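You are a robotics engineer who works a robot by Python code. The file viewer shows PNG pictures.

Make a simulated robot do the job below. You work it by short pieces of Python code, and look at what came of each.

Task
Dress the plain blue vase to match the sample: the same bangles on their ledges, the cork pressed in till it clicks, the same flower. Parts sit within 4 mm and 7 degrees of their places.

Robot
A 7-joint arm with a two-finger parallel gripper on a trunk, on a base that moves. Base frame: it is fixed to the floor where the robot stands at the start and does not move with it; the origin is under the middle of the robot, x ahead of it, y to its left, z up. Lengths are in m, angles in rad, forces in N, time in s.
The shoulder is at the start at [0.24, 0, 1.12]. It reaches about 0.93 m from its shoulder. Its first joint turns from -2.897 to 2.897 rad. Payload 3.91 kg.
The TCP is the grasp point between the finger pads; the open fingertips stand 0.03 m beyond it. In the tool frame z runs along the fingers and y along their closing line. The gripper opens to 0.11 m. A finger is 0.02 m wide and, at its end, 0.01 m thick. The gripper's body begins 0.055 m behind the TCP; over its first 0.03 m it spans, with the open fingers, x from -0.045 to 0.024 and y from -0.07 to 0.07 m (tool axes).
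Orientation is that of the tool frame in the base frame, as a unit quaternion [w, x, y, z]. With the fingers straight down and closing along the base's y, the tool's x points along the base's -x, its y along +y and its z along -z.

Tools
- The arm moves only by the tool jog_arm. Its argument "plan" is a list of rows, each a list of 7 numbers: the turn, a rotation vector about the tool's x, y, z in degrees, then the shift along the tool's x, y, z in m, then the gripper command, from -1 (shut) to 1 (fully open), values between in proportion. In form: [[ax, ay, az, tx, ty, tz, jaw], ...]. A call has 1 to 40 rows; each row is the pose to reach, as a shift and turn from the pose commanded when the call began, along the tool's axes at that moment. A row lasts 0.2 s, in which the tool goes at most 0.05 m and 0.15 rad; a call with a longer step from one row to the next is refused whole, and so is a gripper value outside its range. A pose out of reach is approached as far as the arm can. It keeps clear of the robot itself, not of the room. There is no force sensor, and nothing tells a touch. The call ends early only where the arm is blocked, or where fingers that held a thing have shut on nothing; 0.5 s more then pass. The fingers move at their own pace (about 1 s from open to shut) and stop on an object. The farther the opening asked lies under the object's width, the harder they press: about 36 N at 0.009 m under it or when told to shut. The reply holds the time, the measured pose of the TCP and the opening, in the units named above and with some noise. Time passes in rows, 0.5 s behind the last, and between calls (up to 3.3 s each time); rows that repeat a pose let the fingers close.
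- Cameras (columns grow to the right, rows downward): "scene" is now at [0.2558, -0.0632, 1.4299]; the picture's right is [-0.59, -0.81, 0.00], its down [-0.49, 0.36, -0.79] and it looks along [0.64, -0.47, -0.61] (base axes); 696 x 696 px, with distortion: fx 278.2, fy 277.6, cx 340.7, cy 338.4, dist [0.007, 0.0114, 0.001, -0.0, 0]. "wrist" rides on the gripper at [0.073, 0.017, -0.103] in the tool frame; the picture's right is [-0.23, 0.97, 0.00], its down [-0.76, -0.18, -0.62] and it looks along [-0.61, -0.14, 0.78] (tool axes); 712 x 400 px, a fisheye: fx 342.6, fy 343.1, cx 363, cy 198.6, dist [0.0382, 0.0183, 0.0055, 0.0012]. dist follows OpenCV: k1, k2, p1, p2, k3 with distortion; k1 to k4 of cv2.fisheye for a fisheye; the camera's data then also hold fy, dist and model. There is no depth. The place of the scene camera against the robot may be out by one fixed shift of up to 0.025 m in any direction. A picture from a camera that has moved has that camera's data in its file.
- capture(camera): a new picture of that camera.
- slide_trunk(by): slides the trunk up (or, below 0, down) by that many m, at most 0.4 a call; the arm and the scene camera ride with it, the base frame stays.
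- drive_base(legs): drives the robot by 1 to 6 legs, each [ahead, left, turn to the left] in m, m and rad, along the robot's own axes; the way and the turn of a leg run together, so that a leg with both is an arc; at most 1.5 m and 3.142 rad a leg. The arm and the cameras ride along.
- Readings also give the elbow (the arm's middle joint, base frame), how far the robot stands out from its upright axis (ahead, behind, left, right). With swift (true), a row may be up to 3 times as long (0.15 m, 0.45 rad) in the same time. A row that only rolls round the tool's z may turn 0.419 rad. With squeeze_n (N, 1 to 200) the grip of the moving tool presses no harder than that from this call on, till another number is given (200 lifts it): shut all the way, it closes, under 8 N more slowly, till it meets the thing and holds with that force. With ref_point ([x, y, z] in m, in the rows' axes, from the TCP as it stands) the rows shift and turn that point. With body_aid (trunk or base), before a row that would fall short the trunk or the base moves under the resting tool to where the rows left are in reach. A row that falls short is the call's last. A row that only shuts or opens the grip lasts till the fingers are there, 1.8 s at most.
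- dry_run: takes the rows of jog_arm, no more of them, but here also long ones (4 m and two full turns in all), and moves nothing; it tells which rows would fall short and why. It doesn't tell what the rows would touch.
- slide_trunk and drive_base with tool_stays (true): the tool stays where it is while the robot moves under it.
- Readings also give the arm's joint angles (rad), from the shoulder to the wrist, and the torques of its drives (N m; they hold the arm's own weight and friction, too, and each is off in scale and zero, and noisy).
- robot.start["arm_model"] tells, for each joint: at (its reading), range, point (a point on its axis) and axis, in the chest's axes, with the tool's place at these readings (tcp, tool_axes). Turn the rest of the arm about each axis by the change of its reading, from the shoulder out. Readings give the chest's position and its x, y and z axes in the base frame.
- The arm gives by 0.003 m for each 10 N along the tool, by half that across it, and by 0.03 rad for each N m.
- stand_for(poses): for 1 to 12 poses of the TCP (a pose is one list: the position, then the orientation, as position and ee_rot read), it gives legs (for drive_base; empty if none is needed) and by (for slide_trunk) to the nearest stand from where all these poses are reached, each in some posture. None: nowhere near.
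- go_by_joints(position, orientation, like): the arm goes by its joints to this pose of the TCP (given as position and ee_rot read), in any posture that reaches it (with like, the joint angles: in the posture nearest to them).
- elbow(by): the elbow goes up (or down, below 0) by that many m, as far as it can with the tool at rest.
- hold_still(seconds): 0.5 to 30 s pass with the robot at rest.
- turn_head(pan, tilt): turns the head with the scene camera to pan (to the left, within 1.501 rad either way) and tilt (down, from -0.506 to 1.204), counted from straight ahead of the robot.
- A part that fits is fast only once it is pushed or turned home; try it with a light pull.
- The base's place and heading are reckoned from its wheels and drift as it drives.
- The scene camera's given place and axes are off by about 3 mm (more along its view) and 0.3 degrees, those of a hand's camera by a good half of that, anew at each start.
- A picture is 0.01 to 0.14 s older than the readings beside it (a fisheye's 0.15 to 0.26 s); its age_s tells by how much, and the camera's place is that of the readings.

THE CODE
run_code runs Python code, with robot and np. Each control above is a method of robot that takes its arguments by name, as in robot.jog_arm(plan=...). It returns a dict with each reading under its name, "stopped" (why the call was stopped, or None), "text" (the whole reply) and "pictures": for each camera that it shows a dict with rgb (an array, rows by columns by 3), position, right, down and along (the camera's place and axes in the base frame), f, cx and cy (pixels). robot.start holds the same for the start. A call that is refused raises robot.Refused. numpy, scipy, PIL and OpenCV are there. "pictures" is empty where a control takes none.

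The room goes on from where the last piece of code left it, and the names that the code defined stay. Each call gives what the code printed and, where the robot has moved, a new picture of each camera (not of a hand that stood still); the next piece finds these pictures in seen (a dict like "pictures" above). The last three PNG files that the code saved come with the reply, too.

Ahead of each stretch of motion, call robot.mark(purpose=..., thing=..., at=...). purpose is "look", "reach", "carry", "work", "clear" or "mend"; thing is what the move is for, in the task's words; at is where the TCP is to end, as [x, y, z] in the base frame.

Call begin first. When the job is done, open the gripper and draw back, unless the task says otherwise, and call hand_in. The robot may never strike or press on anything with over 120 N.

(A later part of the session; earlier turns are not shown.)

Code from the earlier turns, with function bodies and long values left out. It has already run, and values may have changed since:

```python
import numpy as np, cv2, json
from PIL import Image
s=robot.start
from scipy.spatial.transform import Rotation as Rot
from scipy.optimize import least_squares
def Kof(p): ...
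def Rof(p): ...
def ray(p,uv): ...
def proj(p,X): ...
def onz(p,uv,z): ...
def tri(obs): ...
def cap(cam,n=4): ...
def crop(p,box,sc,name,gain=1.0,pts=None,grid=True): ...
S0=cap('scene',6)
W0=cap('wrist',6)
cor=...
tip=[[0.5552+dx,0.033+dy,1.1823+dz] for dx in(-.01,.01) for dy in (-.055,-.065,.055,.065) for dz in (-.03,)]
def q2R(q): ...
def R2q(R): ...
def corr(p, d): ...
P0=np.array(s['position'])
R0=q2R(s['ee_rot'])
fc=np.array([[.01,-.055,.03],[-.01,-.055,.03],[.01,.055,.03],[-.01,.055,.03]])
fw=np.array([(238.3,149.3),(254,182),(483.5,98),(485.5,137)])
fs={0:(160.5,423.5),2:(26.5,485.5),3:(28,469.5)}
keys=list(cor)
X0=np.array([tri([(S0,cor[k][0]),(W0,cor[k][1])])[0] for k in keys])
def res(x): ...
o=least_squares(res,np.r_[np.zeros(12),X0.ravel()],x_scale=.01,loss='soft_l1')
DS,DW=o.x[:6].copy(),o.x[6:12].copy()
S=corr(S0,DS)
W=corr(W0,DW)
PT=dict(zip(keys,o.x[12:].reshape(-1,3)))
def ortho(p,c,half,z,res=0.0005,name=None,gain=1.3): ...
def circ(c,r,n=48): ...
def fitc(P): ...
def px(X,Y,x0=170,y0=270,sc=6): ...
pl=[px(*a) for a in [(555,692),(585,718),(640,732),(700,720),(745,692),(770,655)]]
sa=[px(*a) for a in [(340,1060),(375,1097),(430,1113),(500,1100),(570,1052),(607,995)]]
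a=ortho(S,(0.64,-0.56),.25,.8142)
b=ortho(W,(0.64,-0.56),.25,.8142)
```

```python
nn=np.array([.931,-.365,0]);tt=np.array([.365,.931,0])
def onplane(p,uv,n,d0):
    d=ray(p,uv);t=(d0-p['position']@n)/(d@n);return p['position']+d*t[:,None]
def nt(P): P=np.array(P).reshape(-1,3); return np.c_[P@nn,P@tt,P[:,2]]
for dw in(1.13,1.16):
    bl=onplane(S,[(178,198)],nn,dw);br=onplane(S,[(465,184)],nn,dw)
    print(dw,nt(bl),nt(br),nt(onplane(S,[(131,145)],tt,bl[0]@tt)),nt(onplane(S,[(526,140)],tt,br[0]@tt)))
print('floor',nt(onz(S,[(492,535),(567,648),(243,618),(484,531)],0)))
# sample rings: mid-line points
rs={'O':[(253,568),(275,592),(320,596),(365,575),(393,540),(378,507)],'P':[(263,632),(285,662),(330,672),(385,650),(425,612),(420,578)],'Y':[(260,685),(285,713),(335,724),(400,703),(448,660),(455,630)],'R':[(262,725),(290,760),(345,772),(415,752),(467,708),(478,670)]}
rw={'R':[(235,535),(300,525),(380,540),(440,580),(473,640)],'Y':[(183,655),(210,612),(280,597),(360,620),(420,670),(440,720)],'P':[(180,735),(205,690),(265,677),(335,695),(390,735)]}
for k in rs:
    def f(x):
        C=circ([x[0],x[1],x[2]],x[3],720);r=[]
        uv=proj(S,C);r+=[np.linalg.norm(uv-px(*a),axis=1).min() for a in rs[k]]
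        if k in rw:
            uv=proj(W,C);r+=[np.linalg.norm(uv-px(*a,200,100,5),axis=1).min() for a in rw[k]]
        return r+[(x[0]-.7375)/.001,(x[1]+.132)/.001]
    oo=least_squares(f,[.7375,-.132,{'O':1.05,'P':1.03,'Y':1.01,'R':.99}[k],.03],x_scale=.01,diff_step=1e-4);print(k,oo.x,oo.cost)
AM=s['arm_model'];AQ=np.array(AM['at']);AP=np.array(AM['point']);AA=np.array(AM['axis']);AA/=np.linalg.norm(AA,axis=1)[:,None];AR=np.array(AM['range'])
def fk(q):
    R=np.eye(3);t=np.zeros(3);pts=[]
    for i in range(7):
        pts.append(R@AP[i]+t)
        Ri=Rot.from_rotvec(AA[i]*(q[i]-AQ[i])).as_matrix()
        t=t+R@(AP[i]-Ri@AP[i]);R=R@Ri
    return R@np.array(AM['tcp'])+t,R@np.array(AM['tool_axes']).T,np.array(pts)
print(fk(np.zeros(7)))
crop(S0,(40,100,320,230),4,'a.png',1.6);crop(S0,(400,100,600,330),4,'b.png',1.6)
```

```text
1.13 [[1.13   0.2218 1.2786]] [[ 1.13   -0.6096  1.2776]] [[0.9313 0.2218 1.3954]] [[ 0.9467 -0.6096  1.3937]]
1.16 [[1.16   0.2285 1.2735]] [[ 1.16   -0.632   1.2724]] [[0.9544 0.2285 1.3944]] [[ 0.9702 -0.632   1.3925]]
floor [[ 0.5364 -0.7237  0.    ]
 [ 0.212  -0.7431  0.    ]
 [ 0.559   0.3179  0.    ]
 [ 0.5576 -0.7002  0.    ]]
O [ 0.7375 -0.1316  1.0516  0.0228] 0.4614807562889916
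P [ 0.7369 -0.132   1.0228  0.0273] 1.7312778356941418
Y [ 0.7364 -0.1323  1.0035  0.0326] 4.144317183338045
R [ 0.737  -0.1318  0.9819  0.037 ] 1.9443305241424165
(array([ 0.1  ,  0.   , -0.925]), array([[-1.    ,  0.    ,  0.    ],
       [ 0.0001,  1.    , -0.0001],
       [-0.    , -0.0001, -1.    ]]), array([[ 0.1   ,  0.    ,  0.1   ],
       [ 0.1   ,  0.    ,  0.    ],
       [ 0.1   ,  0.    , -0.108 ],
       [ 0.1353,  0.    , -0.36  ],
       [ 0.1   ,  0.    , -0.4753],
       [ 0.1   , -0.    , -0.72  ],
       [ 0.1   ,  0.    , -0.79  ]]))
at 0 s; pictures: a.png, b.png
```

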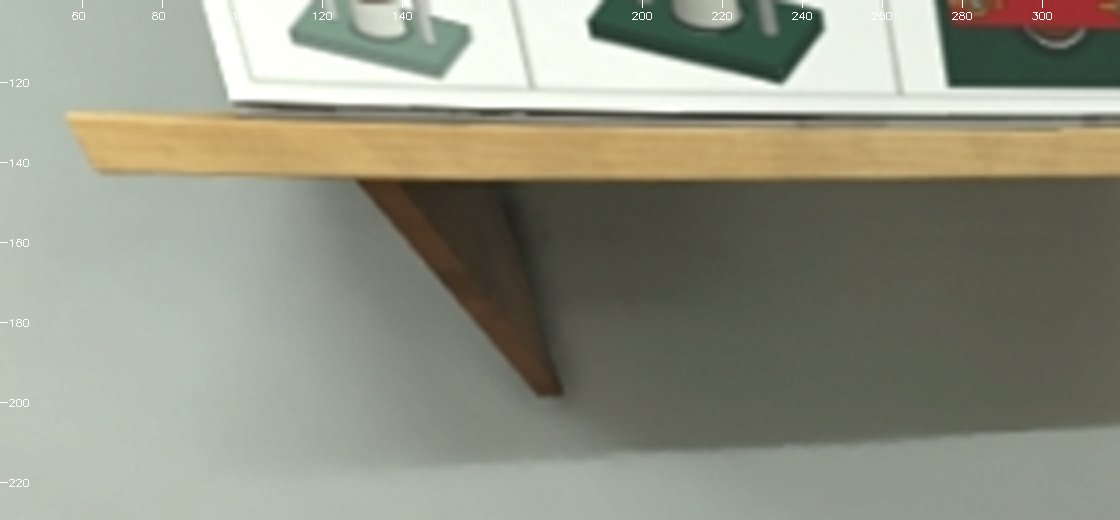

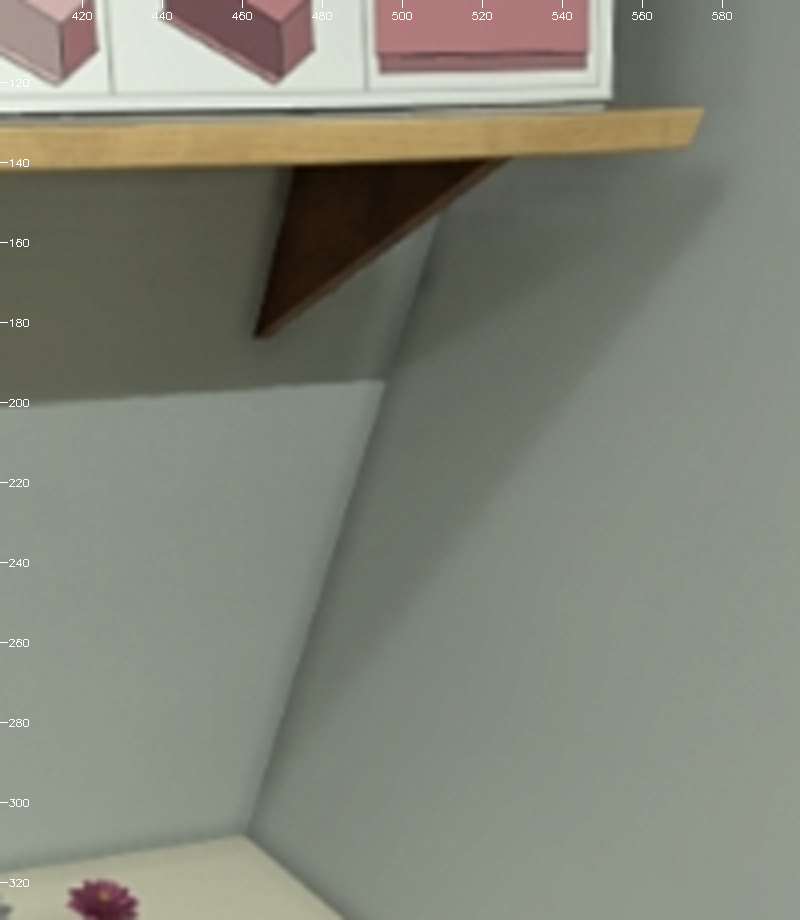

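```python
def Rtool(psi,a):
    psi,a=np.radians([psi,a]);h=np.array([np.cos(psi),np.sin(psi),0]);u=np.array([0,0,1.])
    z=np.sin(a)*h-np.cos(a)*u;x=np.cos(a)*h+np.sin(a)*u;return np.array([x,np.cross(z,x),z]).T
def Rz(a): return Rot.from_rotvec([0,0,a]).as_matrix()
def fkj(q):
    R=np.eye(3);t=np.zeros(3);pts=[];ax=[]
    for i in range(7):
        pts.append(R@AP[i]+t);ax.append(R@AA[i])
        Ri=Rot.from_rotvec(AA[i]*(q[i]-AQ[i])).as_matrix()
        t=t+R@(AP[i]-Ri@AP[i]);R=R@Ri
    p=R@np.array(AM['tcp'])+t;pts=np.array(pts);ax=np.array(ax)
    return p,R@np.array(AM['tool_axes']).T,pts,np.r_[np.cross(ax,p-pts).T,ax.T]
def simto(q,ch,hd,P,R,n=25):
    Rc=Rz(hd);P=Rc.T@(P-ch);R=Rc.T@R;p0,r0,_,_=fkj(q);rv=Rot.from_matrix(r0.T@R).as_rotvec();q=q.copy()
    for u in np.linspace(0,1,n+1)[1:]:
        pt=p0+(P-p0)*u;rt=r0@Rot.from_rotvec(rv*u).as_matrix()
        for it in range(4):
            p,r,pts,J=fkj(q);e=np.r_[pt-p,Rot.from_matrix(rt@r.T).as_rotvec()]
            dq=J.T@np.linalg.solve(J@J.T+1e-5*np.eye(6),e)
            bad=(q+dq<AR[:,0])|(q+dq>AR[:,1])
            if bad.any():
                J=J*~bad;dq=J.T@np.linalg.solve(J@J.T+1e-5*np.eye(6),e)
            q=np.clip(q+dq,AR[:,0],AR[:,1])
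    return q,pts@Rc.T+ch,np.linalg.norm(e)
VS=np.array([.737,-.132]);VP=np.array([.871,-.2865])
def clear(pts):
    L=np.vstack([np.linspace(pts[i],pts[i+1],20) for i in range(1,6)])
    return np.hypot(np.linalg.norm(L[:,:2]-VS,axis=1),np.maximum(L[:,2]-1.21,0)).min()
for (bn,bt,hd) in [(.10,-.2,-.45),(.07,-.25,-.6),(.05,-.25,-.45)]:
  for psi in (20,):
    b=bn*nn+bt*tt;ch=b+Rz(hd)@[.1372,0,0]+[0,0,1.119];q=AQ.copy();print('stand',b,hd,psi)
    q,pts,e=simto(q,ch,hd,np.array([.5,-.52,1.08]),Rtool(-90,15))
    for name,P,R in [('preR',PT['R']+[0,0,.1],Rtool(psi,40)),('R',PT['R']+[-.01,0,.025],Rtool(psi,40)),('top',np.r_[VP,1.15],Rtool(psi,40)),('low',np.r_[VP,1.005],Rtool(psi,40)),('top',np.r_[VP,1.15],Rtool(psi,40)),('O',PT['O']+[-.01,0,.025],Rtool(psi,40)),('cork',PT['cork']+[-.01,0,.015],Rtool(psi,40)),('fl',PT['mb']+[-.01,0,.03],Rtool(0,70)),('fl2',np.r_[VP,1.19],Rtool(psi,70))]:
        q,pts,e=simto(q,ch,hd,P,R);print(name,np.round(q,2),'elbow',np.round(nt(pts[3])[0],2),round(e,4),round(clear(pts),3))
r=robot.dry_run(plan=[[0,0,-20,0,0,0,1],[0,0,-40,0,-.02,0,1]]);print(r)
```

```text
stand [ 0.0201 -0.2227  0.    ] -0.45 20
preR [-0.33  2.01  1.96  2.28  1.77  1.63 -2.71] elbow [ 0.67 -0.17  1.26] 0.0 0.323
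R [-0.24  1.87  2.12  2.24  1.92  1.62 -2.82] elbow [ 0.69 -0.19  1.21] 0.0 0.341
top [-1.32  2.14  1.61  1.62  1.65  1.21 -1.21] elbow [0.47 0.06 1.31] 0.0 0.178
low [-1.28  1.98  1.81  1.75  1.93  1.09 -1.45] elbow [0.49 0.08 1.25] 0.0 0.13
top [-1.32  2.14  1.61  1.62  1.65  1.21 -1.21] elbow [0.47 0.06 1.31] 0.0 0.178
O [-0.26  1.75  2.04  1.93  2.    1.63 -2.52] elbow [ 0.69 -0.18  1.17] 0.0 0.331
cork [-0.69  1.87  2.11  1.86  2.1   1.29 -2.15] elbow [ 0.64 -0.04  1.21] 0.0 0.211
fl [-0.2   1.83  2.24  1.92  2.5   1.68 -2.4 ] elbow [ 0.69 -0.2   1.19] 0.0 0.352
fl2 [-1.4   2.16  1.61  1.89  2.29  1.17 -1.66] elbow [0.44 0.06 1.32] 0.0 0.195
stand [-0.0261 -0.2583  0.    ] -0.6 20
preR [-0.78  2.    1.94  2.35  1.93  1.58 -2.54] elbow [ 0.6  -0.16  1.26] 0.0 0.334
R [-0.68  1.86  2.12  2.31  2.1   1.58 -2.66] elbow [ 0.63 -0.18  1.2 ] 0.0 0.338
top [-1.4   2.09  1.73  1.33  1.59  1.11 -0.97] elbow [ 0.46 -0.03  1.29] 0.0 0.196
low [-1.39  1.94  1.89  1.47  1.82  0.95 -1.2 ] elbow [ 0.46 -0.    1.24] 0.0 0.164
top [-1.4   2.09  1.73  1.33  1.58  1.11 -0.97] elbow [ 0.46 -0.03  1.29] 0.0 0.196
O [-0.62  1.8   2.07  1.98  2.08  1.52 -2.41] elbow [ 0.64 -0.19  1.18] 0.0 0.354
cork [-0.96  1.87  2.13  1.75  2.12  1.14 -1.98] elbow [ 0.58 -0.09  1.21] 0.0 0.282
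fl [-0.57  1.84  2.24  1.96  2.65  1.57 -2.34] elbow [ 0.64 -0.21  1.19] 0.0 0.367
fl2 [-1.52  2.16  1.77  1.65  2.27  0.93 -1.57] elbow [ 0.42 -0.02  1.31] 0.0 0.2
stand [-0.0447 -0.251   0.    ] -0.45 20
preR [-0.52  2.    1.95  2.25  1.88  1.57 -2.54] elbow [ 0.6  -0.16  1.26] 0.0 0.334
R [-0.43  1.86  2.12  2.22  2.03  1.57 -2.66] elbow [ 0.63 -0.18  1.2 ] 0.0 0.34
top [-1.19  2.1   1.74  1.34  1.6   1.14 -1.04] elbow [ 0.46 -0.    1.3 ] 0.0 0.193
low [-1.18  1.95  1.9   1.48  1.83  0.99 -1.27] elbow [0.47 0.02 1.24] 0.0 0.156
top [-1.19  2.1   1.74  1.34  1.6   1.14 -1.04] elbow [ 0.46 -0.    1.3 ] 0.0 0.193
O [-0.37  1.79  2.07  1.88  2.04  1.52 -2.4 ] elbow [ 0.64 -0.19  1.18] 0.0 0.353
cork [-0.72  1.85  2.13  1.69  2.09  1.17 -1.99] elbow [ 0.59 -0.08  1.2 ] 0.0 0.272
fl [-0.32  1.84  2.25  1.86  2.59  1.55 -2.34] elbow [ 0.64 -0.21  1.19] 0.0 0.369
fl2 [-1.3   2.16  1.76  1.65  2.27  1.   -1.59] elbow [0.42 0.   1.31] 0.0 0.2
{'stopped': None, 'text': 'every row is in reach', 'every row is in reach': '', 'pictures': {}}
at 0 s; pictures: scene, wrist
```

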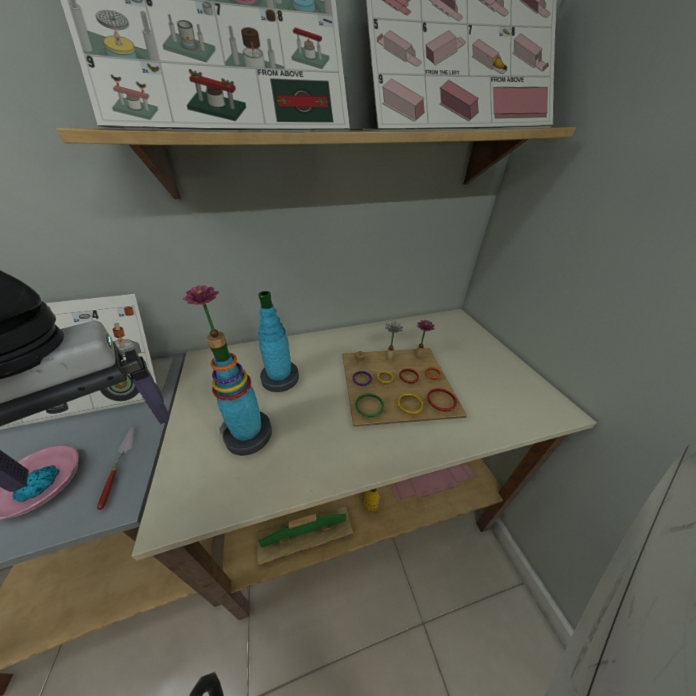

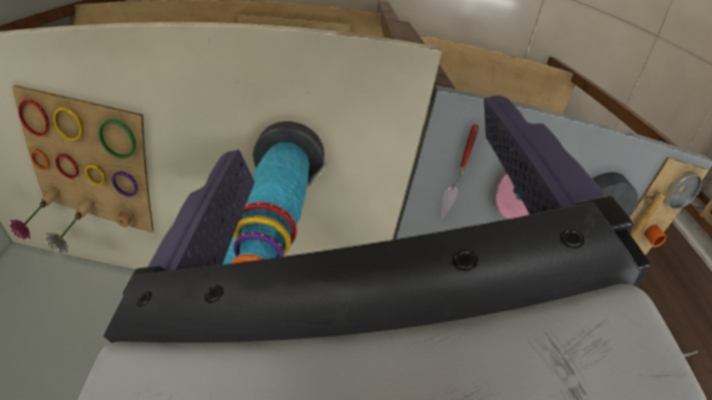

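```python
robot.mark(purpose='reach',thing='red bangle',at=[0.475,-0.445,1.18])
r=robot.drive_base(legs=[[0.013,-0.238,-0.45]]);print(r['text'])
robot.mark(purpose='look',thing='plain blue vase and bangles',at=list(r['position']))
r=robot.turn_head(pan=0.1,tilt=0.653);print(r['text'])
last=r
```

```text
clock: 2.5
position: [0.4713, -0.4437, 1.1817]
ee_rot: [0.001, 0.227, 0.974, 0.0]
grip_width: 0.1099
joint angles: [-1.311, 1.946, 0.96, 2.121, 0.913, 1.838, 2.121]
joint torques: [0.18, 10.58, -6.41, -4.24, -0.03, -0.15, -0.02]
elbow: [0.4085, -0.1052, 1.2699]
trunk travel left (down, up): [-0.635, 0.048]
robot x, y, heading: [-0.0437, -0.2278, -0.456]
stands out: [0.604, 0.34, 0.38, 0.34]
chest position: [0.084, -0.2899, 1.1199]
chest axes: [[0.897, -0.442, 0.0], [0.442, 0.897, -0.0004], [0.0002, 0.0003, 1.0]]
head pan, tilt: [-0.635, 0.653]
clock: 4.0
position: [0.4703, -0.443, 1.1813]
ee_rot: [0.001, 0.227, 0.974, 0.0]
grip_width: 0.1099
joint angles: [-1.311, 1.946, 0.96, 2.121, 0.913, 1.838, 2.121]
joint torques: [0.34, 10.98, -6.18, -4.23, 0.03, -0.1, -0.05]
elbow: [0.4102, -0.107, 1.2712]
trunk travel left (down, up): [-0.635, 0.048]
robot x, y, heading: [-0.0439, -0.2282, -0.458]
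stands out: [0.604, 0.34, 0.38, 0.34]
chest position: [0.0837, -0.2892, 1.1198]
chest axes: [[0.8969, -0.4423, 0.0], [0.4423, 0.8969, 0.0], [0.0, 0.0, 1.0]]
head pan, tilt: [0.101, 0.653]
at 4 s; pictures: scene, wrist
```

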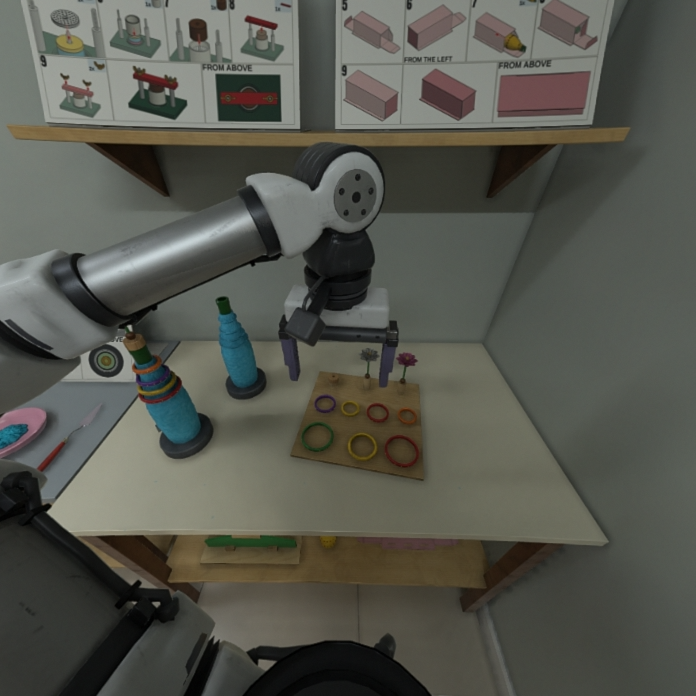

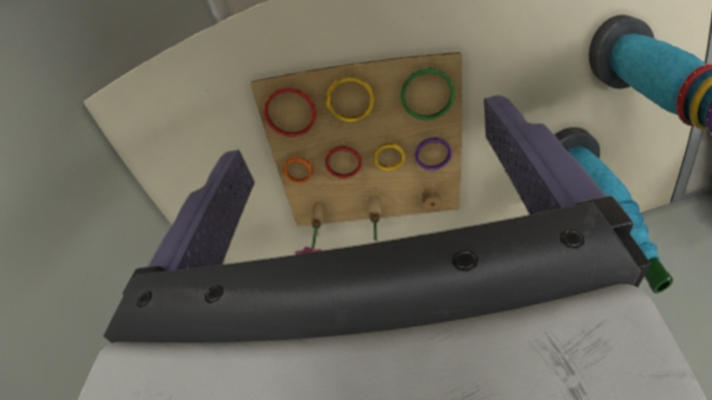

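```python
S1=cap('scene',6);W1=cap('wrist',6)
print(S1['position'],W1['position'],seen['wrist']['position'],last['position'])
r=robot.capture(camera='wrist');print(r.keys(),r['pictures']['wrist']['position'])
crop(S1,(270,300,440,490),6,'a.png',1.6)
crop(W1,(240,40,480,270),5,'b.png',1.6)
crop(W1,(540,110,712,310),6,'c.png',1.6)
```

```text
[ 0.211  -0.3411  1.4299] [ 0.413  -0.3965  1.2848] [ 0.413  -0.3965  1.2848] [0.4703, -0.443, 1.1813]
dict_keys(['stopped', 'text', 'taken', 'pictures']) [ 0.413  -0.3965  1.2848]
at 4 s; pictures: a.png, b.png, c.png
```

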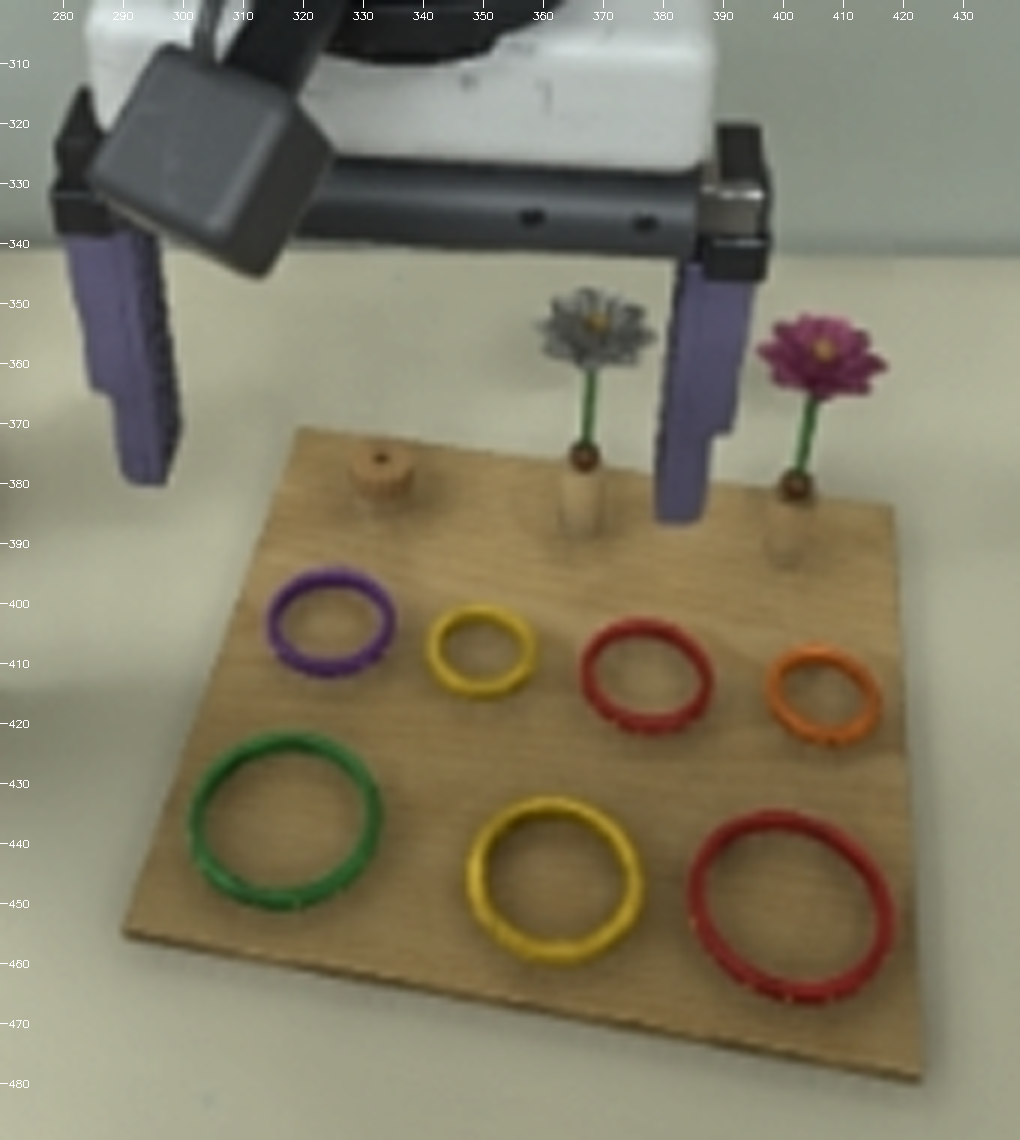

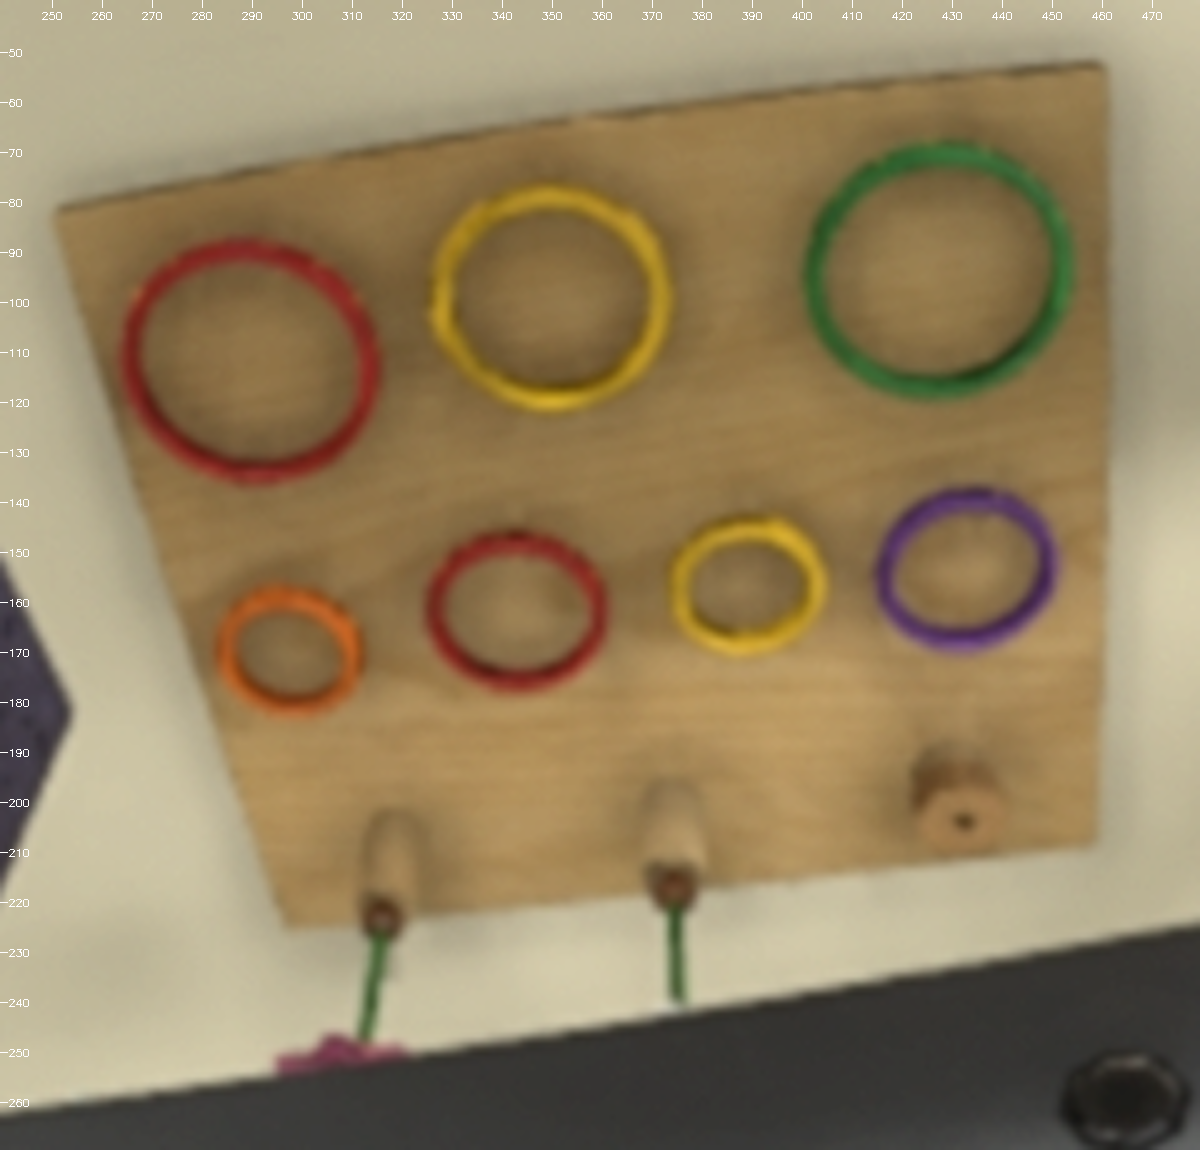

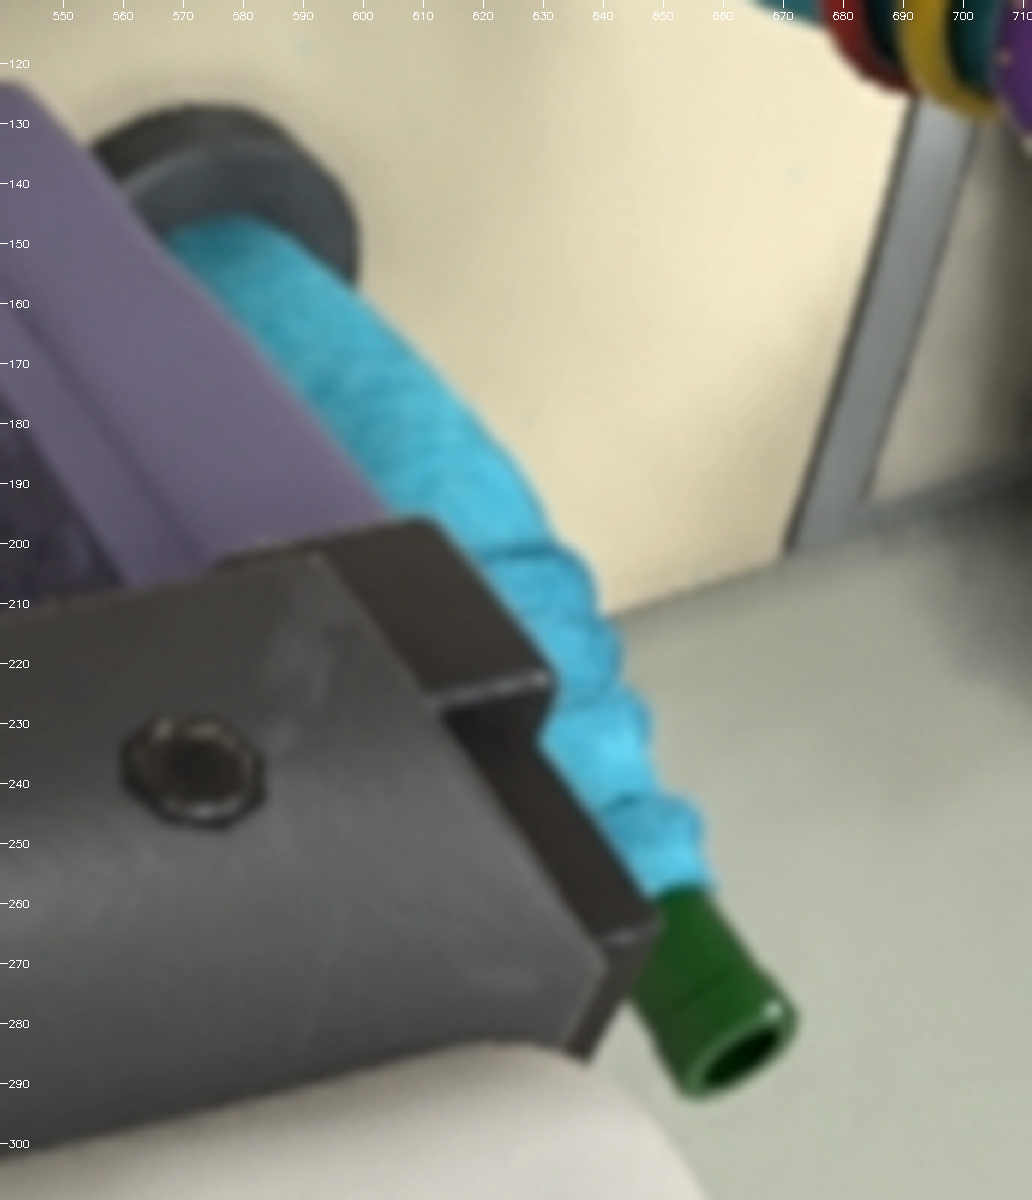

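```python
from scipy.ndimage import map_coordinates as mc
def samp(p,uv):
    a=p['rgb'].astype(float);return np.stack([mc(a[...,c],[uv[:,1],uv[:,0]],order=1,mode='nearest') for c in range(3)],-1)
def ringpts(p,c,R,n=48,w=.009):
    out=[];rr=np.linspace(R-w,R+w,61);amp=[];cols=[]
    for t in np.linspace(0,2*np.pi,n,endpoint=False):
        X=np.array(c)+np.c_[rr*np.cos(t),rr*np.sin(t),0*rr];uv=proj(p,X)
        if uv.min()<0 or uv[:,0].max()>p['rgb'].shape[1]-1 or uv[:,1].max()>p['rgb'].shape[0]-1: continue
        v=samp(p,uv);b0=v[:4].mean(0);b1=v[-4:].mean(0);b0/=np.linalg.norm(b0);b1/=np.linalg.norm(b1)
        if np.linalg.norm(b0-b1)>.09 or b0[0]<b0[2]*1.3: continue
        bg=(b0+b1);bg/=np.linalg.norm(bg)
        d=np.linalg.norm(v-np.outer(v@bg,bg),axis=1)/np.linalg.norm(v,axis=1)
        wv=np.clip((d/d.max()-.35)/.3,0,1);out.append((uv*wv[:,None]).sum(0)/wv.sum());amp.append(d.max())
    if not out: return np.zeros((0,2))
    amp=np.array(amp);return np.array(out)[amp>.5*np.median(amp)]
RR={'green':.0365,'Y':.0315,'R':.0365,'P':.0265,'y':.0215,'r':.0265,'O':.0215}
views=[]
def addview(p,cam,stand,pts,rings,D=None):
    pc=corr(p,D if D is not None else (DS if cam=='s' else DW));ro={}
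    for k in rings:
        c=PT[k].copy()
        for it in range(3):
            uv=ringpts(pc,c,RR[k],w=.012 if it==0 else .010)
            if len(uv)<10:break
            c[:2]=fitc(onz(pc,uv,c[2]))[:2]
        if len(uv)>=12: ro[k]=uv;print(cam,k,len(uv),np.array(fitc(onz(pc,uv,c[2]))))
    views.append(dict(p=p,cam=cam,stand=stand,pts=pts,rings=ro))
ks=['nr','nl','fl','cork','wf','mf','wb','mb','tabcorner','speck']
addview(S0,'s',0,{**{k:cor[k][0] for k in ks},'mouth':px(568,140)},RR)
addview(W0,'w',0,{k:cor[k][1] for k in ks},RR)
addview(S1,'s',1,{k:px(*v,270,300,6) for k,v in dict(nr=(922,1074),nl=(123,930),fl=(299,428),fr=(892,507),cork=(381,458),wf=(597,322),mf=(824,349),wb=(584,456),mb=(796,485)).items()},RR)
addview(W1,'w',1,{**{k:px(*v,240,40,5) for k,v in dict(nr=(54,211),nl=(1106,66),fl=(1097,845),fr=(286,930),cork=(964,821),wb=(674,887),mb=(382,918)).items()},'mouth':px(741,1057,540,110,6)},RR)
crop(S1,(200,285,280,405),9,'a.png',1.6)
print(proj(corr(S1,DS),[np.r_[VP,1.097]]),proj(corr(W1,DW),[np.r_[VP,1.097]]),views[-1]['pts']['mouth'])
```

```text
s green 48 [ 0.6176 -0.4318  0.0362]
s Y 47 [ 0.5529 -0.5241  0.0306]
s R 47 [ 0.5114 -0.6072  0.0362]
s P 48 [ 0.7083 -0.4811  0.0259]
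s y 41 [ 0.6674 -0.5389  0.0205]
s r 48 [ 0.6294 -0.6032  0.0264]
s O 48 [ 0.5927 -0.6717  0.0209]
w green 48 [ 0.6178 -0.434   0.0363]
w Y 48 [ 0.5543 -0.526   0.0309]
w R 41 [ 0.5124 -0.6089  0.036 ]
w P 48 [ 0.7081 -0.4837  0.0261]
w y 48 [ 0.6685 -0.541   0.0207]
w r 48 [ 0.6304 -0.6053  0.0261]
w O 42 [ 0.5941 -0.6731  0.0206]
s green 48 [ 0.6174 -0.434   0.0364]
s Y 48 [ 0.5518 -0.527   0.0307]
s R 48 [ 0.5099 -0.6091  0.0364]
s P 48 [ 0.7076 -0.4835  0.0261]
s y 48 [ 0.6659 -0.5423  0.0208]
s r 48 [ 0.6283 -0.6059  0.0264]
s O 48 [ 0.5908 -0.674   0.0209]
w green 48 [ 0.6146 -0.4414  0.0368]
w Y 48 [ 0.5499 -0.5351  0.0317]
w R 48 [ 0.5071 -0.6179  0.0368]
w P 48 [ 0.7053 -0.4912  0.0266]
w y 48 [ 0.6646 -0.5504  0.0215]
w r 48 [ 0.6259 -0.6145  0.0267]
w O 48 [ 0.5889 -0.6833  0.0214]
[[220.635  298.7758]] [[666.7255 282.6525]] (663.0, 285.66666666666663)
at 4 s; pictures: a.png
```

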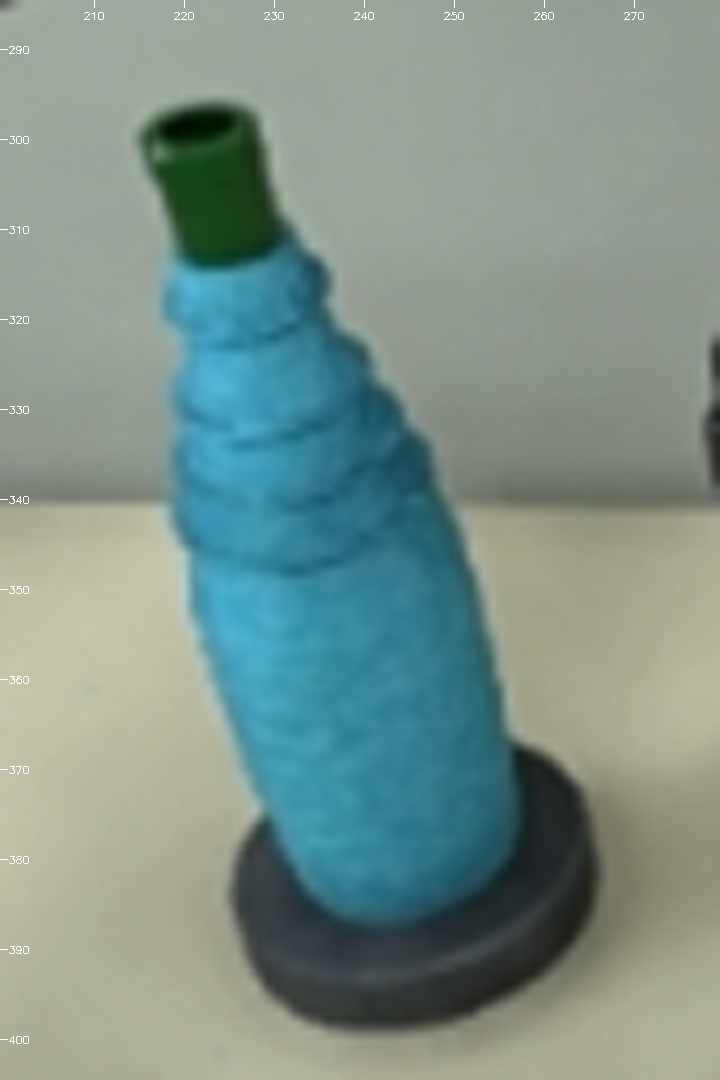

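```python
views[2]['pts']['mouth']=px(196,127,200,285,9)
PT['mouth']=np.r_[VP,1.097];PT['fr']=onz(corr(W1,DW),[views[3]['pts']['fr']],.8087)[0]
HD={0:0.,1:-0.458}
def wcam(P,R):
    p=dict(W0);p['position']=P+R@CAMT;Rc=R@CAMR;p['right'],p['down'],p['along']=Rc.T;return p
CAMT=np.array([.073,.017,-.103]);CAMR=Rot.from_matrix(R0.T@Rof(W0)).as_matrix()
def drift(p,d):
    q=dict(p);R=Rz(d[2]);q['position']=R@p['position']+[d[0],d[1],0]
    for k in('right','down','along'):q[k]=R@p[k]
    return q
def bundle(verbose=True,sp=.0006,sr=.001):
    global DS,DW,SH,DR
    pk=sorted({k for v in views for k in v['pts'] if sum(k in u['pts'] for u in views)>1});rk=list(RR)
    x0=np.r_[np.zeros(18),np.zeros(6*len(views)),np.ravel([PT[k] for k in pk]),np.ravel([[*PT[k][:2],RR[k]] for k in rk]),PT['R'][2]]
    def unp(x):
        i=18+6*len(views);return x[:6],x[6:12],x[12:15],x[15:18],x[18:i].reshape(-1,6),dict(zip(pk,x[i:i+3*len(pk)].reshape(-1,3))),dict(zip(rk,x[i+3*len(pk):-1].reshape(-1,3))),x[-1]
    def camof(v,ds,dw,sh,dr,e):
        p=corr(v['p'],(ds if v['cam']=='s' else dw)+e)
        if v['cam']=='s':p['position']=p['position']+Rz(HD[v['stand']])@sh
        return drift(p,dr) if v['stand']==0 else p
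    def f(x):
        ds,dw,sh,dr,E,X,C,z=unp(x);r=[ds/[.003,.003,.005,.005,.005,.005],dw/[.0018,.0018,.003,.003,.003,.003],sh/.013,dr/.02,(E/[sp,sp,sp,sr,sr,sr]).ravel()]
        r.append((proj(corr(wcam(np.zeros(3),np.eye(3)),dw),fc)-fw).ravel()/1.2)
        r.append((proj(camof(views[0],ds,dw,sh,[0,0,0],E[0]),P0+fc[list(fs)]@R0.T)-list(fs.values())).ravel()/1.)
        for v,e in zip(views,E):
            p=camof(v,ds,dw,sh,dr,e);kk=[k for k in v['pts'] if k in X]
            if kk:r.append((proj(p,[X[k] for k in kk])-[v['pts'][k] for k in kk]).ravel()/.45)
            for k,uv in v['rings'].items():
                Q=onz(p,uv,z);dist=np.linalg.norm(Q[0]-p['position'])
                r.append((np.array(fitc(Q))-C[k])/(.0001+dist*.3/p['f']))
        zz=np.array([X[k][2] for k in('nr','nl','fl','fr')]);r.append((zz-zz.mean())/.0007)
        return np.concatenate(r)
    o=least_squares(f,x0,x_scale=.003,loss='soft_l1',f_scale=2,max_nfev=12)
    DS,DW,SH,DR,E,X,C,z=unp(o.x);sd=np.sqrt(np.diag(np.linalg.inv(o.jac.T@o.jac)));sds=unp(sd)
    for v,e in zip(views,E):v['c']=camof(v,DS,DW,SH,DR,e)
    PT.update(X)
    for k in rk:PT[k]=np.r_[C[k][:2],z];RR[k]=C[k][2]
    print('cost',o.cost,len(o.fun)-len(o.x),'DS',DS,'DW',DW,'SH',SH,'DR',DR)
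    if verbose:
        print(E)
        for k in pk:print(k,PT[k],sds[5][k])
        for k in rk:print(k,PT[k],round(RR[k],4),sds[6][k],round(sds[7],4))
def Sc(p):
    p=corr(p,DS);p['position']=p['position']+Rz(HD[1])@SH;return p
def Wc(p): return corr(p,DW)
import time;t0=time.time();bundle();print(time.time()-t0)
```

```text
cost 40.017931076786255 122 DS [ 0.0007 -0.0031  0.0077 -0.0003  0.0022 -0.0002] DW [ 0.0014  0.0008  0.003   0.0012  0.0017 -0.0039] SH [ 0.0027 -0.0033 -0.0006] DR [-0.0017 -0.0007 -0.0043]
[[ 0.     -0.      0.0001 -0.0001  0.0001 -0.0001]
 [-0.0001  0.0005 -0.0003 -0.0006 -0.0012 -0.0006]
 [-0.0001 -0.0001  0.0001  0.0001 -0.0002 -0.    ]
 [ 0.0026 -0.0005  0.0002  0.001   0.0026  0.    ]]
cork [ 0.7727 -0.533   0.8404] [0.0053 0.0032 0.0062]
fl [ 0.8393 -0.5101  0.8083] [0.0062 0.003  0.0065]
fr [ 0.683  -0.7711  0.808 ] [0.0044 0.0062 0.0066]
mb [ 0.6708 -0.7033  0.8585] [0.0041 0.0053 0.0062]
mf [ 0.6706 -0.7029  0.9461] [0.0041 0.0053 0.0049]
mouth [ 0.8663 -0.2885  1.0991] [0.007  0.0024 0.0031]
nl [ 0.5941 -0.3621  0.8077] [0.003  0.0019 0.0065]
nr [ 0.4365 -0.624   0.8078] [0.0019 0.004  0.0066]
speck [ 0.643  -0.0738  0.7994] [0.0038 0.0046 0.0067]
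tabcorner [0.6249 0.1281 0.7988] [0.004  0.0067 0.0069]
wb [ 0.7212 -0.6175  0.8597] [0.0047 0.0041 0.006 ]
wf [ 0.7237 -0.6192  0.9444] [0.0047 0.0042 0.0049]
green [ 0.6156 -0.436   0.8147] 0.0365 [0.0032 0.0021 0.0006] 0.0064
Y [ 0.5514 -0.529   0.8147] 0.0311 [0.0025 0.0029 0.0006] 0.0064
R [ 0.5094 -0.6117  0.8147] 0.0364 [0.0022 0.0038 0.0006] 0.0064
P [ 0.706  -0.4854  0.8147] 0.0263 [0.0044 0.0026 0.0005] 0.0064
y [ 0.6656 -0.5439  0.8147] 0.021 [0.0039 0.0031 0.0005] 0.0064
r [ 0.6276 -0.608   0.8147] 0.0264 [0.0034 0.0038 0.0005] 0.0064
O [ 0.5909 -0.6763  0.8147] 0.021 [0.003  0.0047 0.0005] 0.0064
1.6001732349395752
at 4 s; pictures: none, as the robot has not moved
```

```python
def meas(r): return np.array(r['position']),q2R(np.array(r['ee_rot'])/np.linalg.norm(r['ee_rot']))
def campose(p):
    R=Rot.from_matrix(Rof(p)@CAMR.T).as_matrix();return p['position']-R@CAMT,R
def fkw(r):
    p,R,_=fk(np.array(r['joint angles']));Rc=Rz(-.458);return np.array([.084,-.2895,r['chest position'][2]])+Rc@p,Rc@R
Pc=np.array([.4708,-.4435,1.1816]);Rc=Rz(-.458)@q2R([.001,0,1,0]);Jc=1.
print(fkw(last)[0],campose(W1)[0])
def jaw(w): return float(np.clip(w/.055-1,-1,1))
def torows(poses):
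    return [[*np.degrees(Rot.from_matrix(Rc.T@R).as_rotvec()).round(4),*(Rc.T@(P-Pc)).round(6),round(float(j),4)] for P,R,j in poses]
def timed(fun,v=.042,w=.135,ramp=3,N=400):
    U=np.linspace(0,1,N+1);Q=[fun(u) for u in U]
    c=[max(np.linalg.norm(b[0]-a[0])/v,np.linalg.norm(Rot.from_matrix(a[1].T@b[1]).as_rotvec())/w,1e-9) for a,b in zip(Q,Q[1:])]
    C=np.r_[0,np.cumsum(c)];n=1
    while True:
        sp=np.minimum(1,np.minimum(np.arange(1,n+1),np.arange(n,0,-1))/(ramp+.5))
        if sp.sum()>=C[-1]:break
        n+=1
    return [fun(np.interp(x,C,U)) for x in np.cumsum(sp)/sp.sum()*C[-1]]
from scipy.interpolate import BSpline
def spl(pts):
    pts=np.array(pts);k=min(2,len(pts)-1);t=np.r_[[0]*k,np.linspace(0,1,len(pts)-k+1),[1]*k];return BSpline(t,pts,k)
def ss(u,a=0,b=1): u=np.clip((u-a)/(b-a),0,1);return u*u*(3-2*u)
def path(pts,R=None,j=None,ru=None,ju=(0,1),**kw):
    sp=spl([Pc]+list(pts));R=Rc if R is None else R;j=Jc if j is None else j;rv=Rot.from_matrix(Rc.T@R).as_rotvec();Ra,ja=Rc.copy(),Jc
    return timed(lambda u:(sp(u),Ra@Rot.from_rotvec(rv*(u if ru is None else ss(u,*ru))).as_matrix(),ja+(j-ja)*ss(u,*ju)),**kw)
log=[]
def run(poses,**kw):
    global Pc,Rc,Jc,last
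    r=robot.jog_arm(plan=[[float(x) for x in row] for row in torows(poses)],**kw);last=r;Pc,Rc,Jc=poses[-1][0].copy(),poses[-1][1].copy(),poses[-1][2]
    P,R=meas(r);log.append((Pc,Rc,r))
    print('rows',len(poses),'stopped',r['stopped'],'t',r['clock'],'pos',P,'err mm',np.round((P-Pc)*1e3,1),'fk',np.round((fkw(r)[0]-Pc)*1e3,1),'rot',np.round(np.degrees(Rot.from_matrix(R@Rc.T).as_rotvec()),2),'grip',r['grip_width'])
    print('  q',r['joint angles'],'tq',r['joint torques'],'elbow',r['elbow'],'chest',r['chest position'])
    if r['stopped']:print(r['text'])
    return r
def dry(poses): print(len(poses),robot.dry_run(plan=[[float(x) for x in row] for row in torows(poses)])['text'])
A=40.;E_=.0035
def gpt(a,e):
    a=np.radians(a);dl=.5*e*(1/np.tan(a)-np.tan(a));return np.array([-.01+e*np.sin(a)+dl*np.cos(a),0,.03-e*np.cos(a)+dl*np.sin(a)])
G=gpt(A,E_);Rg=Rtool(5,A);Pg=PT['R']-Rg@G;print(G,Pg)
P1=Pg+[-.015,.06,.10]
sp=spl([Pc,[.48,-.49,1.08],P1]);Rfix=Rtool(153.76,0).T@Rc
def fun(u): return sp(u),Rot.from_rotvec(np.radians(A)*ss(u,.25,1)*np.array([np.sin(np.radians(5)),-np.cos(np.radians(5)),0])).as_matrix()@Rtool(153.76+(365-153.76)*u,0)@Rot.from_rotvec(Rot.from_matrix(Rfix).as_rotvec()*(1-u)).as_matrix(),1+(jaw(.092)-1)*ss(u,.6,1)
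ps=timed(fun,w=.145,ramp=2);print(np.abs(ps[-1][1]-Rg).max());dry(ps)
```

```text
[ 0.4703 -0.4435  1.1812] [ 0.471  -0.4443  1.182 ]
[-0.0073  0.      0.0277] [ 0.4972 -0.6128  0.8406]
3.191891195797325e-16
28 would fall short: row 24, 25, 26, 27, 28 (row 24: joint 4 at its end (1 is at the shoulder); short by 0.01 m and 5.812 rad; another posture of the arm reaches the last pose; with body_aid the robot looks for a place from which the rows are in reach)
at 4 s; pictures: scene, wrist
```

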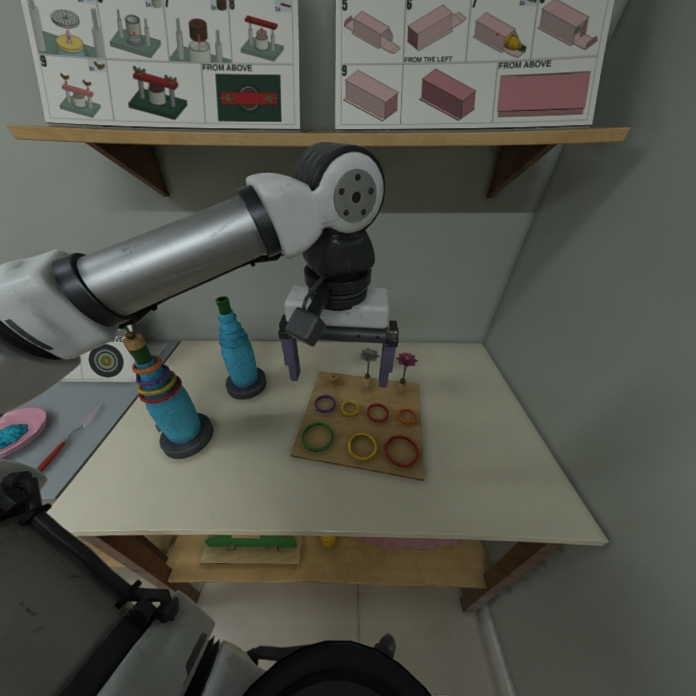

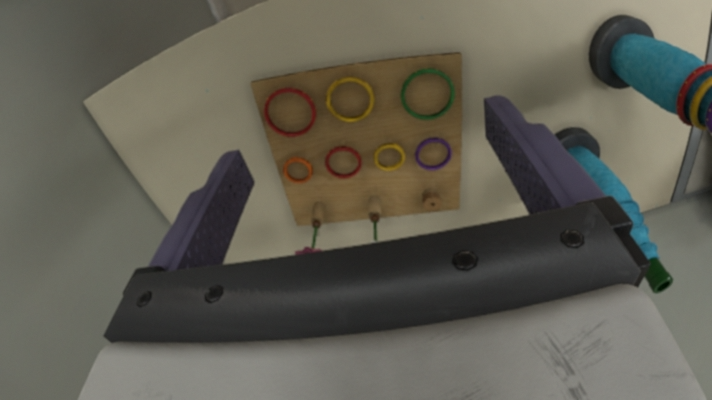

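```python
def torows(poses):
    rows=[];prev=np.zeros(3)
    for P,R,j in poses:
        v=Rot.from_matrix(Rc.T@R).as_rotvec();n=np.linalg.norm(v)
        if n>1e-6:
            v2=v*(1-2*np.pi/n)
            if np.linalg.norm(v2-prev)<np.linalg.norm(v-prev):v=v2
        prev=v;rows.append([*np.degrees(v).round(4),*(Rc.T@(P-Pc)).round(6),round(float(j),4)])
    return rows
dry(ps);dry(ps+[(Pg,Rg,.6)]);dry(ps+[(Pg,Rg,.6),(Pg+[0,0,.1],Rg,.6),(np.array([.7,-.42,1.14]),Rg,.6),(PT['mouth']+[0,0,.05],Rtool(20,40),.6),(PT['mouth']+[0,0,-.09],Rtool(20,40),.6)])
q=np.array(last['joint angles'])
for i,(P,R,j) in enumerate(ps):
    q,pts,e=simto(q,np.array([.084,-.2895,1.12]),-.458,P,R,2)
    if i%3==0:print(np.round(q,2),np.round(pts[3],2),np.round(pts[5],2))
```

```text
28 every row is in reach
29 every row is in reach
33 every row is in reach
[-1.32  1.96  0.97  2.12  0.91  1.82  2.07] [ 0.41 -0.11  1.27] [ 0.47 -0.44  1.38]
[-1.35  2.04  1.06  2.16  0.9   1.69  1.71] [ 0.39 -0.11  1.3 ] [ 0.47 -0.46  1.36]
[-1.37  2.13  1.16  2.19  0.89  1.54  1.33] [ 0.38 -0.12  1.32] [ 0.47 -0.47  1.34]
[-1.34  2.15  1.22  2.23  0.95  1.46  0.86] [ 0.39 -0.13  1.33] [ 0.47 -0.48  1.31]
[-1.29  2.15  1.27  2.31  1.09  1.39  0.33] [ 0.4  -0.14  1.33] [ 0.45 -0.49  1.28]
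[-1.22  2.16  1.33  2.39  1.29  1.35 -0.24] [ 0.41 -0.16  1.33] [ 0.42 -0.51  1.25]
[-1.11  2.16  1.43  2.47  1.51  1.35 -0.84] [ 0.43 -0.18  1.32] [ 0.39 -0.52  1.21]
[-0.96  2.16  1.58  2.52  1.73  1.39 -1.46] [ 0.45 -0.22  1.32] [ 0.37 -0.54  1.17]
[-0.8   2.1   1.74  2.53  1.91  1.49 -2.03] [ 0.48 -0.26  1.3 ] [ 0.35 -0.55  1.12]
[-0.72  2.01  1.82  2.51  2.01  1.56 -2.39] [ 0.5  -0.28  1.27] [ 0.35 -0.56  1.1 ]
at 4 s; pictures: scene, wrist
```

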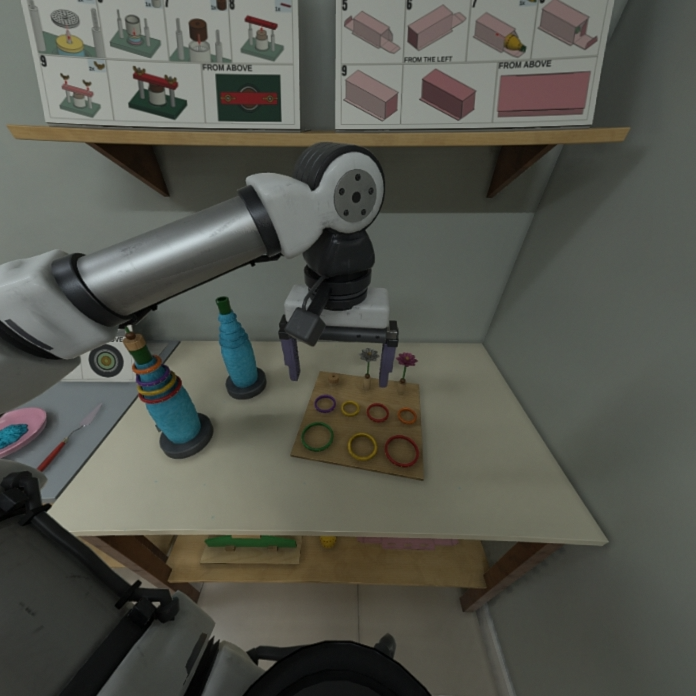

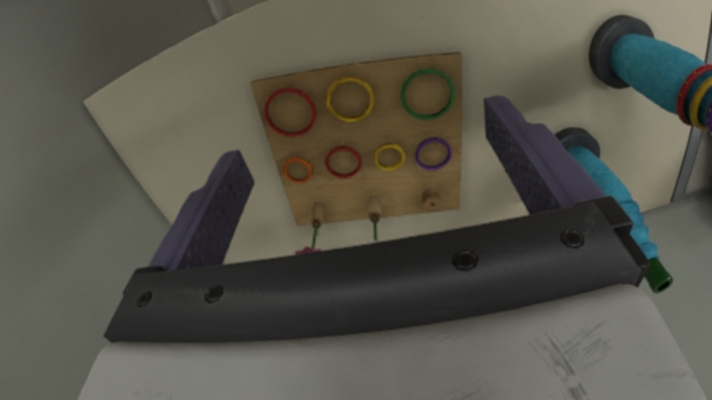

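```python
P1=Pg+[0,.025,.09];sp=spl([Pc,[.49,-.52,1.07],P1])
ps=timed(fun,w=.145,ramp=2)
robot.mark(purpose='reach',thing='red bangle',at=[float(x) for x in Pg])
r=run(ps)
W2=cap('wrist');print(campose(W2)[0]-Pc)
crop(W2,(0,0,712,400),2,'a.png',1.4)
```

```text
rows 28 stopped None t 10.3 pos [ 0.4977 -0.5889  0.9306] err mm [ 0.5 -1.1  0. ] fk [-0.5  0.3  0. ] rot [ 0.16 -0.02 -0.07] grip 0.0909
  q [-0.668, 1.813, 1.782, 2.393, 2.089, 1.71, -2.29] tq [0.48, 12.39, -7.06, -0.45, 0.55, 0.45, -0.06] elbow [0.5264, -0.2959, 1.2004] chest [0.0843, -0.2904, 1.1211]
[ 0.      0.0009 -0.0007]
at 10 s; pictures: scene, wrist, a.png
```

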